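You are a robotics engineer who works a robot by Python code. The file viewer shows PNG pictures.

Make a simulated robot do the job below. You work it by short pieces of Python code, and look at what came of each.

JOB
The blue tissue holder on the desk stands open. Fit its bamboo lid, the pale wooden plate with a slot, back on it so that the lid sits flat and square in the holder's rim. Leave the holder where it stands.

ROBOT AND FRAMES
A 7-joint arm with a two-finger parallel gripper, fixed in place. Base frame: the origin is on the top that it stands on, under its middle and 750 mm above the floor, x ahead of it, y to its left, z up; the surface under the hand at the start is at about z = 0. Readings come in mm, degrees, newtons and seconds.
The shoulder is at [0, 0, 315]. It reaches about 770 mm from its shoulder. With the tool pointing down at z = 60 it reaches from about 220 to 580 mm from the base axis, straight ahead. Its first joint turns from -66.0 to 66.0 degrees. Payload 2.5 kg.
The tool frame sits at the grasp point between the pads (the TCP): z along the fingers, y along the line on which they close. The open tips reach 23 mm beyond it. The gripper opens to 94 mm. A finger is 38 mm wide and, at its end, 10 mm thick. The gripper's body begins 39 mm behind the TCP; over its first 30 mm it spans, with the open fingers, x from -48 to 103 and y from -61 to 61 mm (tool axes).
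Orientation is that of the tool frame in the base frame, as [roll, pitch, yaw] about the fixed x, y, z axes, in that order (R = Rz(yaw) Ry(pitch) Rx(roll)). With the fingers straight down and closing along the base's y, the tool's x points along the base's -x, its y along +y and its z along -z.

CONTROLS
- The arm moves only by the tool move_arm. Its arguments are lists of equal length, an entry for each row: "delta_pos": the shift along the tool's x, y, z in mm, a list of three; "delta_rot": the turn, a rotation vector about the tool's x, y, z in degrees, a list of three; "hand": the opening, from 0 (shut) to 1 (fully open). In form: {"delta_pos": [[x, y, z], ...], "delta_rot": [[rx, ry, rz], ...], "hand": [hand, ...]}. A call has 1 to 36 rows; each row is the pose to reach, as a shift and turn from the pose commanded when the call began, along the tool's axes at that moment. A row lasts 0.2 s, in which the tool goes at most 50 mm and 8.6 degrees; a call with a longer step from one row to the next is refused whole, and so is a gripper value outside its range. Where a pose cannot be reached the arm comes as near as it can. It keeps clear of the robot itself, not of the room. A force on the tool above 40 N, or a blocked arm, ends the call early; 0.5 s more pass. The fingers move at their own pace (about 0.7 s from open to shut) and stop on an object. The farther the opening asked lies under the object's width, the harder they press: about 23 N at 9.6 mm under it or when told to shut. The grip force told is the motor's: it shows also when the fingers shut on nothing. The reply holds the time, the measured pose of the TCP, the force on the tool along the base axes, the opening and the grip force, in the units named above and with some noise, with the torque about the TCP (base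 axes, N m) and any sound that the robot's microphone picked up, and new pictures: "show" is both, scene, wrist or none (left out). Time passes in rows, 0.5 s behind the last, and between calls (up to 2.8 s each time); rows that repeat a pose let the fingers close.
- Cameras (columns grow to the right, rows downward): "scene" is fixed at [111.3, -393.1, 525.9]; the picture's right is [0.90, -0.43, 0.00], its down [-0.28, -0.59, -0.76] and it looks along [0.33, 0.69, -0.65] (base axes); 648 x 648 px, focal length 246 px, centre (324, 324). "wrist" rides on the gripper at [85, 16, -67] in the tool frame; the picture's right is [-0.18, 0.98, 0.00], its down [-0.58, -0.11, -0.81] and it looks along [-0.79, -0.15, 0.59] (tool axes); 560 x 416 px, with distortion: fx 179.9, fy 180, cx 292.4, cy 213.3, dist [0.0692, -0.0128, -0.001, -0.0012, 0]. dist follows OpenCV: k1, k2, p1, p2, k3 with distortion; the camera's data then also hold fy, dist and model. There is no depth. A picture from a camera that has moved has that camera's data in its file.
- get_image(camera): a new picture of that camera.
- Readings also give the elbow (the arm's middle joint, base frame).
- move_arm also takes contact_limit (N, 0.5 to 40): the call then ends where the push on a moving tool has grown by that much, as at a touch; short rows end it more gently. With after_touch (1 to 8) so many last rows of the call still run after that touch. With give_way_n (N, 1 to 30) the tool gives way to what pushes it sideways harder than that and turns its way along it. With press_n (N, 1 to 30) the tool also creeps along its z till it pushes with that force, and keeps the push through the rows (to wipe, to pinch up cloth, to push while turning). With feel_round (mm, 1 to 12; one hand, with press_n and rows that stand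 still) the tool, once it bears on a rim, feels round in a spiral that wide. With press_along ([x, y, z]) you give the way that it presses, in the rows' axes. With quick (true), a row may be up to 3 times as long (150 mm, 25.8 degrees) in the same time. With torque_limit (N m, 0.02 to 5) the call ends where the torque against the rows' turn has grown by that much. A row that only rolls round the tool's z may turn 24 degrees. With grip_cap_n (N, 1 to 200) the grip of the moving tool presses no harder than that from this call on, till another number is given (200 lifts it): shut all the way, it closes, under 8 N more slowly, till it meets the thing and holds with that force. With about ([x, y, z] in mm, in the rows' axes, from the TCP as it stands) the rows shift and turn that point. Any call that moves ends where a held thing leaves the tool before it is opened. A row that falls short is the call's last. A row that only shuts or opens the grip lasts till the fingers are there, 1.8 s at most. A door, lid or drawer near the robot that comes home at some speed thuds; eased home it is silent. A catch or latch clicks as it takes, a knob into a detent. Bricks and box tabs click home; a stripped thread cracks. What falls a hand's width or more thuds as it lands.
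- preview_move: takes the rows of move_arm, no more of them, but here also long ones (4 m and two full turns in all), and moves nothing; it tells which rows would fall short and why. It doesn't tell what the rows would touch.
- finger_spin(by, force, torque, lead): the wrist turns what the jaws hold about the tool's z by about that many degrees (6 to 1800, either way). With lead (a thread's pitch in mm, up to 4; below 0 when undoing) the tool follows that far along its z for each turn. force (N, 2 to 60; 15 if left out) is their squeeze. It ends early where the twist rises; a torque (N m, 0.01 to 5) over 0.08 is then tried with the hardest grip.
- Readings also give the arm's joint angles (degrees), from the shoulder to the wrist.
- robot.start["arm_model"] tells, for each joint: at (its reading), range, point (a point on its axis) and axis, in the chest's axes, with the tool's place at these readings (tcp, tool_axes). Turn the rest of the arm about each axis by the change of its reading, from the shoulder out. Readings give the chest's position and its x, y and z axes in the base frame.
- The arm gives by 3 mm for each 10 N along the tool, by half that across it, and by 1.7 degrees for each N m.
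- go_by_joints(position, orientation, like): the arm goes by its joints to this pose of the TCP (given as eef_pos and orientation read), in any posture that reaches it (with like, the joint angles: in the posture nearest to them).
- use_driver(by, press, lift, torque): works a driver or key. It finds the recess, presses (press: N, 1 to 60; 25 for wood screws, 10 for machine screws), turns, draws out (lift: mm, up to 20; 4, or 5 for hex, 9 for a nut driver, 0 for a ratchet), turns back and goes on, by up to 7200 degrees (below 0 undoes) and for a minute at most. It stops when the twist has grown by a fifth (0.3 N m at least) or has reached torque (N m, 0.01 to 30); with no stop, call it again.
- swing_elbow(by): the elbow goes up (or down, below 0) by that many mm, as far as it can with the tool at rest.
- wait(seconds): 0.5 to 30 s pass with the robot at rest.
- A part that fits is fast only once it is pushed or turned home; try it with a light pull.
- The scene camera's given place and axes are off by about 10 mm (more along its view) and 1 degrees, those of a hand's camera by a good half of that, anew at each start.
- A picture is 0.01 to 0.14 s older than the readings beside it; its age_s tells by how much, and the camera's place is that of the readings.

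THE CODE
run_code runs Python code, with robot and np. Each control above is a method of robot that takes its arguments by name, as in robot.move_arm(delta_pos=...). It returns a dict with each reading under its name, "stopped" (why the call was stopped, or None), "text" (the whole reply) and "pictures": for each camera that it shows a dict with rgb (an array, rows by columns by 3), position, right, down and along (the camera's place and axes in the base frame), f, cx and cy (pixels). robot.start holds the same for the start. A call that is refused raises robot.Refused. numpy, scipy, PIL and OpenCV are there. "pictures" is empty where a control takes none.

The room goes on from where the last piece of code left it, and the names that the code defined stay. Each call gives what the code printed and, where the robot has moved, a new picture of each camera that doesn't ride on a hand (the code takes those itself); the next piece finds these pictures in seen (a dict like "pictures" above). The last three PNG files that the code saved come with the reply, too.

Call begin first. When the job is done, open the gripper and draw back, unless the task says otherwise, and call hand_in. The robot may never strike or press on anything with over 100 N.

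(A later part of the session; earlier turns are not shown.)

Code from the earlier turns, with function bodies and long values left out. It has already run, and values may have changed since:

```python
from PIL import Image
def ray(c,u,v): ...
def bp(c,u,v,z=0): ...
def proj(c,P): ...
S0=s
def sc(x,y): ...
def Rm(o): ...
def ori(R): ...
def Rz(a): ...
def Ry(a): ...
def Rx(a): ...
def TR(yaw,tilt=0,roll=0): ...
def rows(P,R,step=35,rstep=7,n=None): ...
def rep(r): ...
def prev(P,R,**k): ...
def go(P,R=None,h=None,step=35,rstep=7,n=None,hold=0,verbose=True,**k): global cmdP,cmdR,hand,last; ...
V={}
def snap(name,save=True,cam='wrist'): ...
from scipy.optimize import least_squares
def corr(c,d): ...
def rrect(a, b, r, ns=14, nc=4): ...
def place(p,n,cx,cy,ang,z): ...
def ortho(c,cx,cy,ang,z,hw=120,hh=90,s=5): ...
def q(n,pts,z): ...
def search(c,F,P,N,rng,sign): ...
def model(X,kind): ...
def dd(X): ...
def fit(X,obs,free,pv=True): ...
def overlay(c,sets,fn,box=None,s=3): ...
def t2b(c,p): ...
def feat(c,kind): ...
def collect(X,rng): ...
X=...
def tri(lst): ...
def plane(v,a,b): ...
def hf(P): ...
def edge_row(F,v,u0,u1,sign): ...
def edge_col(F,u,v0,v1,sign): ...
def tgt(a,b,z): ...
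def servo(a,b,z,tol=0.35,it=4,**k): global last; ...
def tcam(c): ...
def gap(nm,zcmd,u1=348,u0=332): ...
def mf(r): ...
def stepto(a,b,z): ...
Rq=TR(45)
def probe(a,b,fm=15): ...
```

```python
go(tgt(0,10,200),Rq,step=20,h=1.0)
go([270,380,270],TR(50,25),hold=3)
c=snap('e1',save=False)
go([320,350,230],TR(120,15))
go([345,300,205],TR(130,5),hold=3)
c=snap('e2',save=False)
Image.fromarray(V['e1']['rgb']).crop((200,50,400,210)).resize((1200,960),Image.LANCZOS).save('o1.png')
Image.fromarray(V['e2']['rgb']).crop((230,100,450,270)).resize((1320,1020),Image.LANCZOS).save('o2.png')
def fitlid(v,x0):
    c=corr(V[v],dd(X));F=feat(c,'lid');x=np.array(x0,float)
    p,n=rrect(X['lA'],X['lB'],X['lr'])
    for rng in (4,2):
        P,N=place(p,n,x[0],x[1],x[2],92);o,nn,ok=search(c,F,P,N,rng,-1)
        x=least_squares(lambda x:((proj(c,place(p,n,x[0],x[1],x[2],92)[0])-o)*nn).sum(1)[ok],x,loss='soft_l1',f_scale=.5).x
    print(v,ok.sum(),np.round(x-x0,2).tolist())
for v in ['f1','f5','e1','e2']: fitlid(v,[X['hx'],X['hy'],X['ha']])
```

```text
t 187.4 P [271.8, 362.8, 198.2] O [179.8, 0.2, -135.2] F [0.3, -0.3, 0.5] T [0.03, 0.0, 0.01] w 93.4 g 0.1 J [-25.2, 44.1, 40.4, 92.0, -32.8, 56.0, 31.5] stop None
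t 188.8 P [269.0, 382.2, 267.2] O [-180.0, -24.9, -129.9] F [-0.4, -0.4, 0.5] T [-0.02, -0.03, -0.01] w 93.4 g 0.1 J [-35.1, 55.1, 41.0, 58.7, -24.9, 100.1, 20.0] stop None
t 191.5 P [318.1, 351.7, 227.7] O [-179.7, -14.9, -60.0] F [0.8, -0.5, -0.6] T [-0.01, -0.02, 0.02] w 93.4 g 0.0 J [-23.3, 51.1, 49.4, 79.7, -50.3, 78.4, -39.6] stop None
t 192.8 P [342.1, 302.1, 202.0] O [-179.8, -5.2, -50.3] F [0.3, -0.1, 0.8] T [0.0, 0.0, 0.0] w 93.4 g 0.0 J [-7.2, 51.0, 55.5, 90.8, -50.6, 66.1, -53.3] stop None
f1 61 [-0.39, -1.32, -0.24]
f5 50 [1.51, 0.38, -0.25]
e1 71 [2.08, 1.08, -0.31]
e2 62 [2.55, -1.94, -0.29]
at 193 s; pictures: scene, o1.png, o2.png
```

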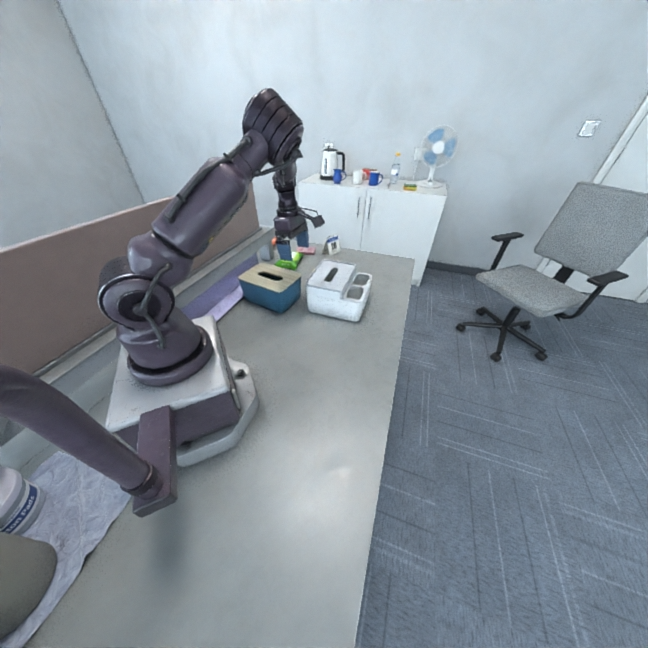

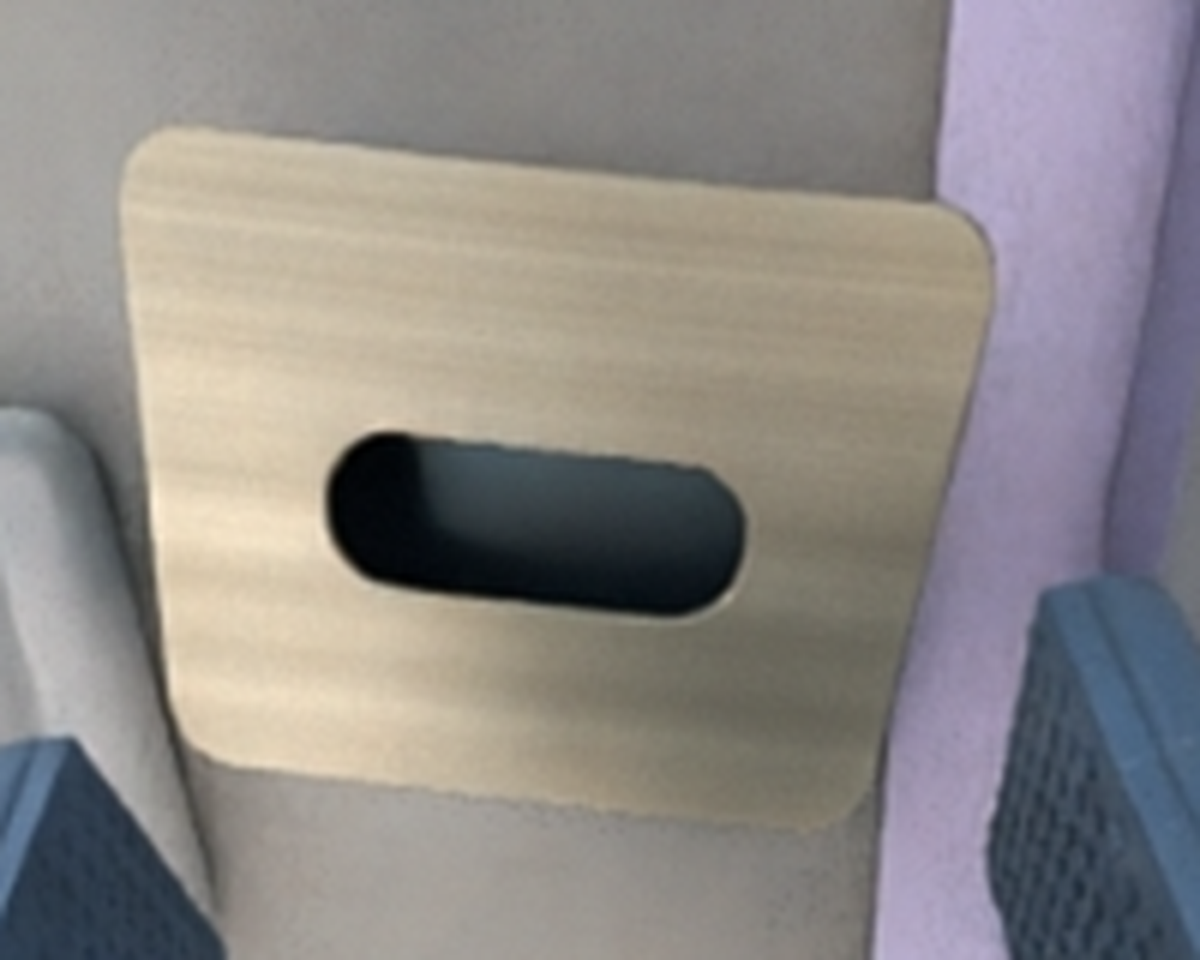

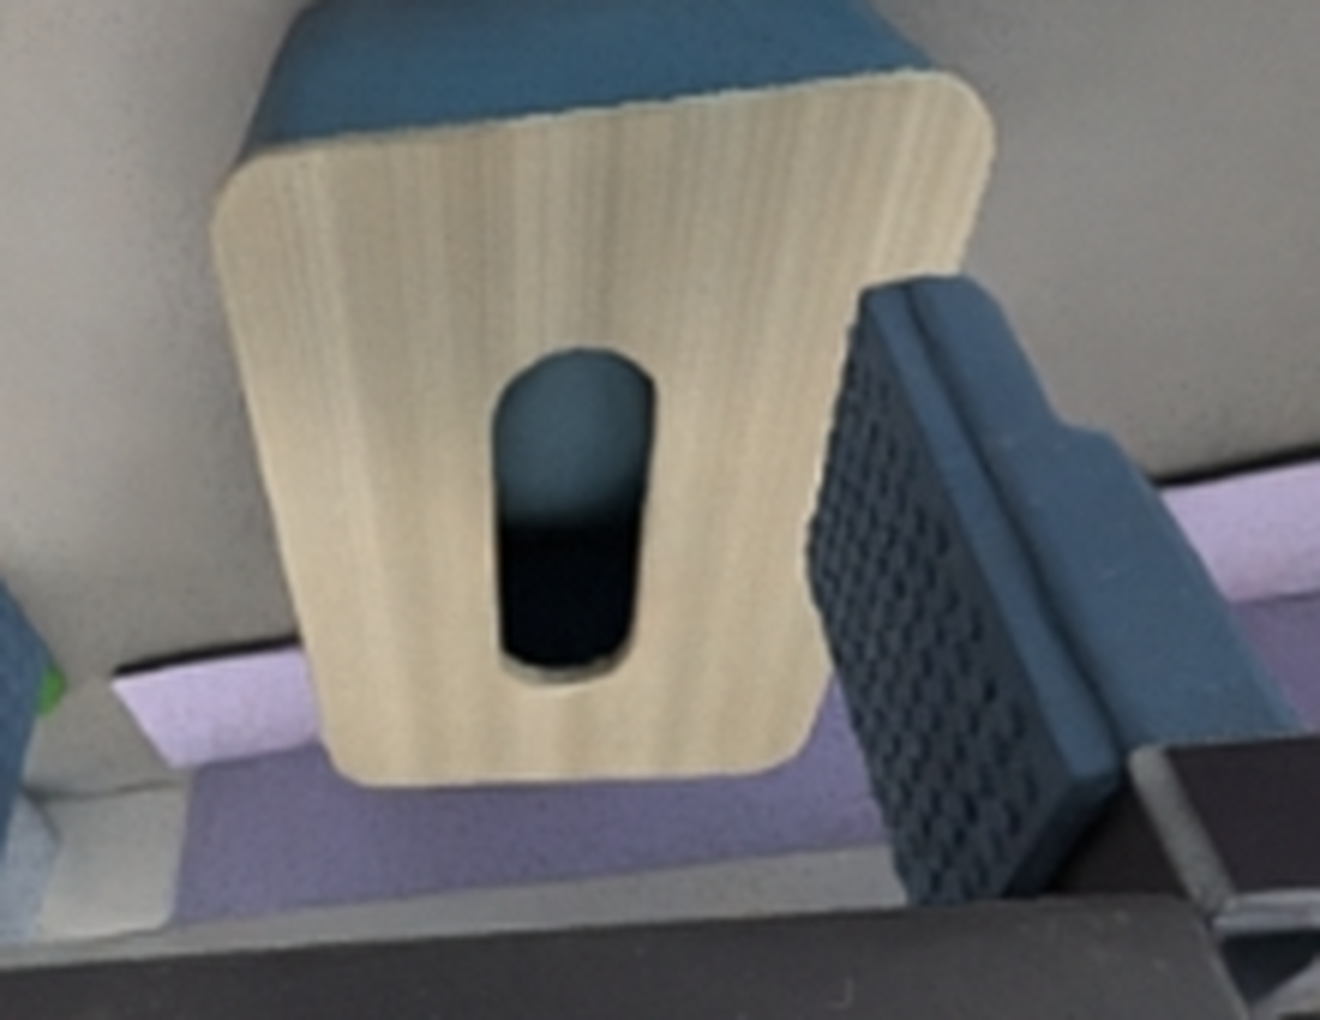

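```python
go([360,250,290],TR(70,0),h=1.0)
go([390,170,370],TR(20,0),hold=3)
sc_=robot.get_image(camera='scene')['pictures']['scene']
Image.fromarray(np.hstack([S0['rgb'][220:340,220:390],sc_['rgb'][220:340,220:390]])).resize((1360,480),Image.LANCZOS).save('o1.png')
```

```text
t 195.1 P [357.6, 250.7, 288.3] O [180.0, 0.3, -110.7] F [-0.1, 0.4, 0.8] T [-0.01, -0.01, 0.0] w 93.4 g 0.0 J [1.6, 36.0, 52.7, 90.9, -30.2, 68.2, -12.3] stop None
t 197.3 P [389.3, 170.7, 369.2] O [179.9, 0.3, -160.3] F [-0.2, -0.7, 0.3] T [0.0, 0.0, 0.0] w 93.4 g 0.1 J [9.3, 25.1, 45.6, 84.9, -18.1, 77.3, 17.7] stop None
at 197 s; pictures: scene, o1.png
```

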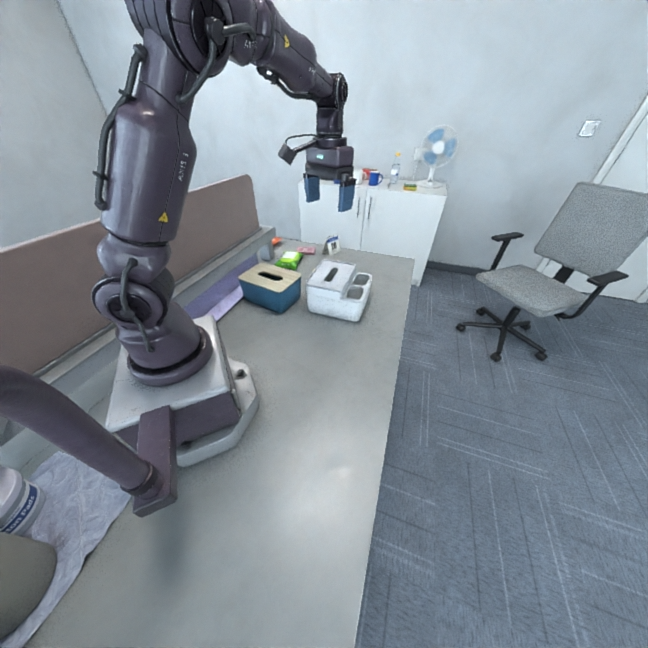

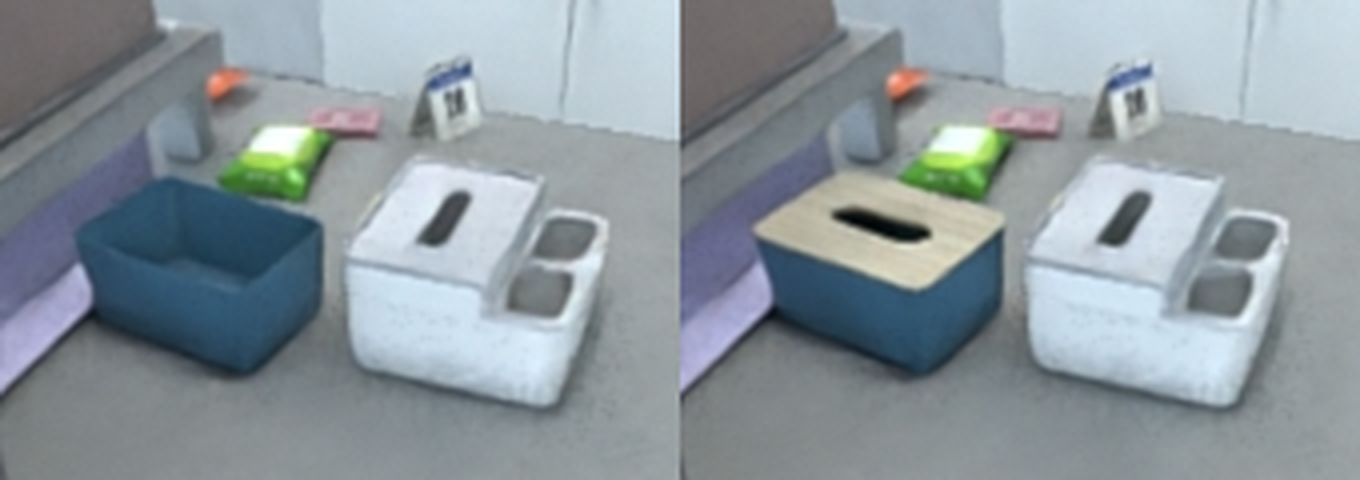

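Request:
hand_in()

```text
Handed in.
```

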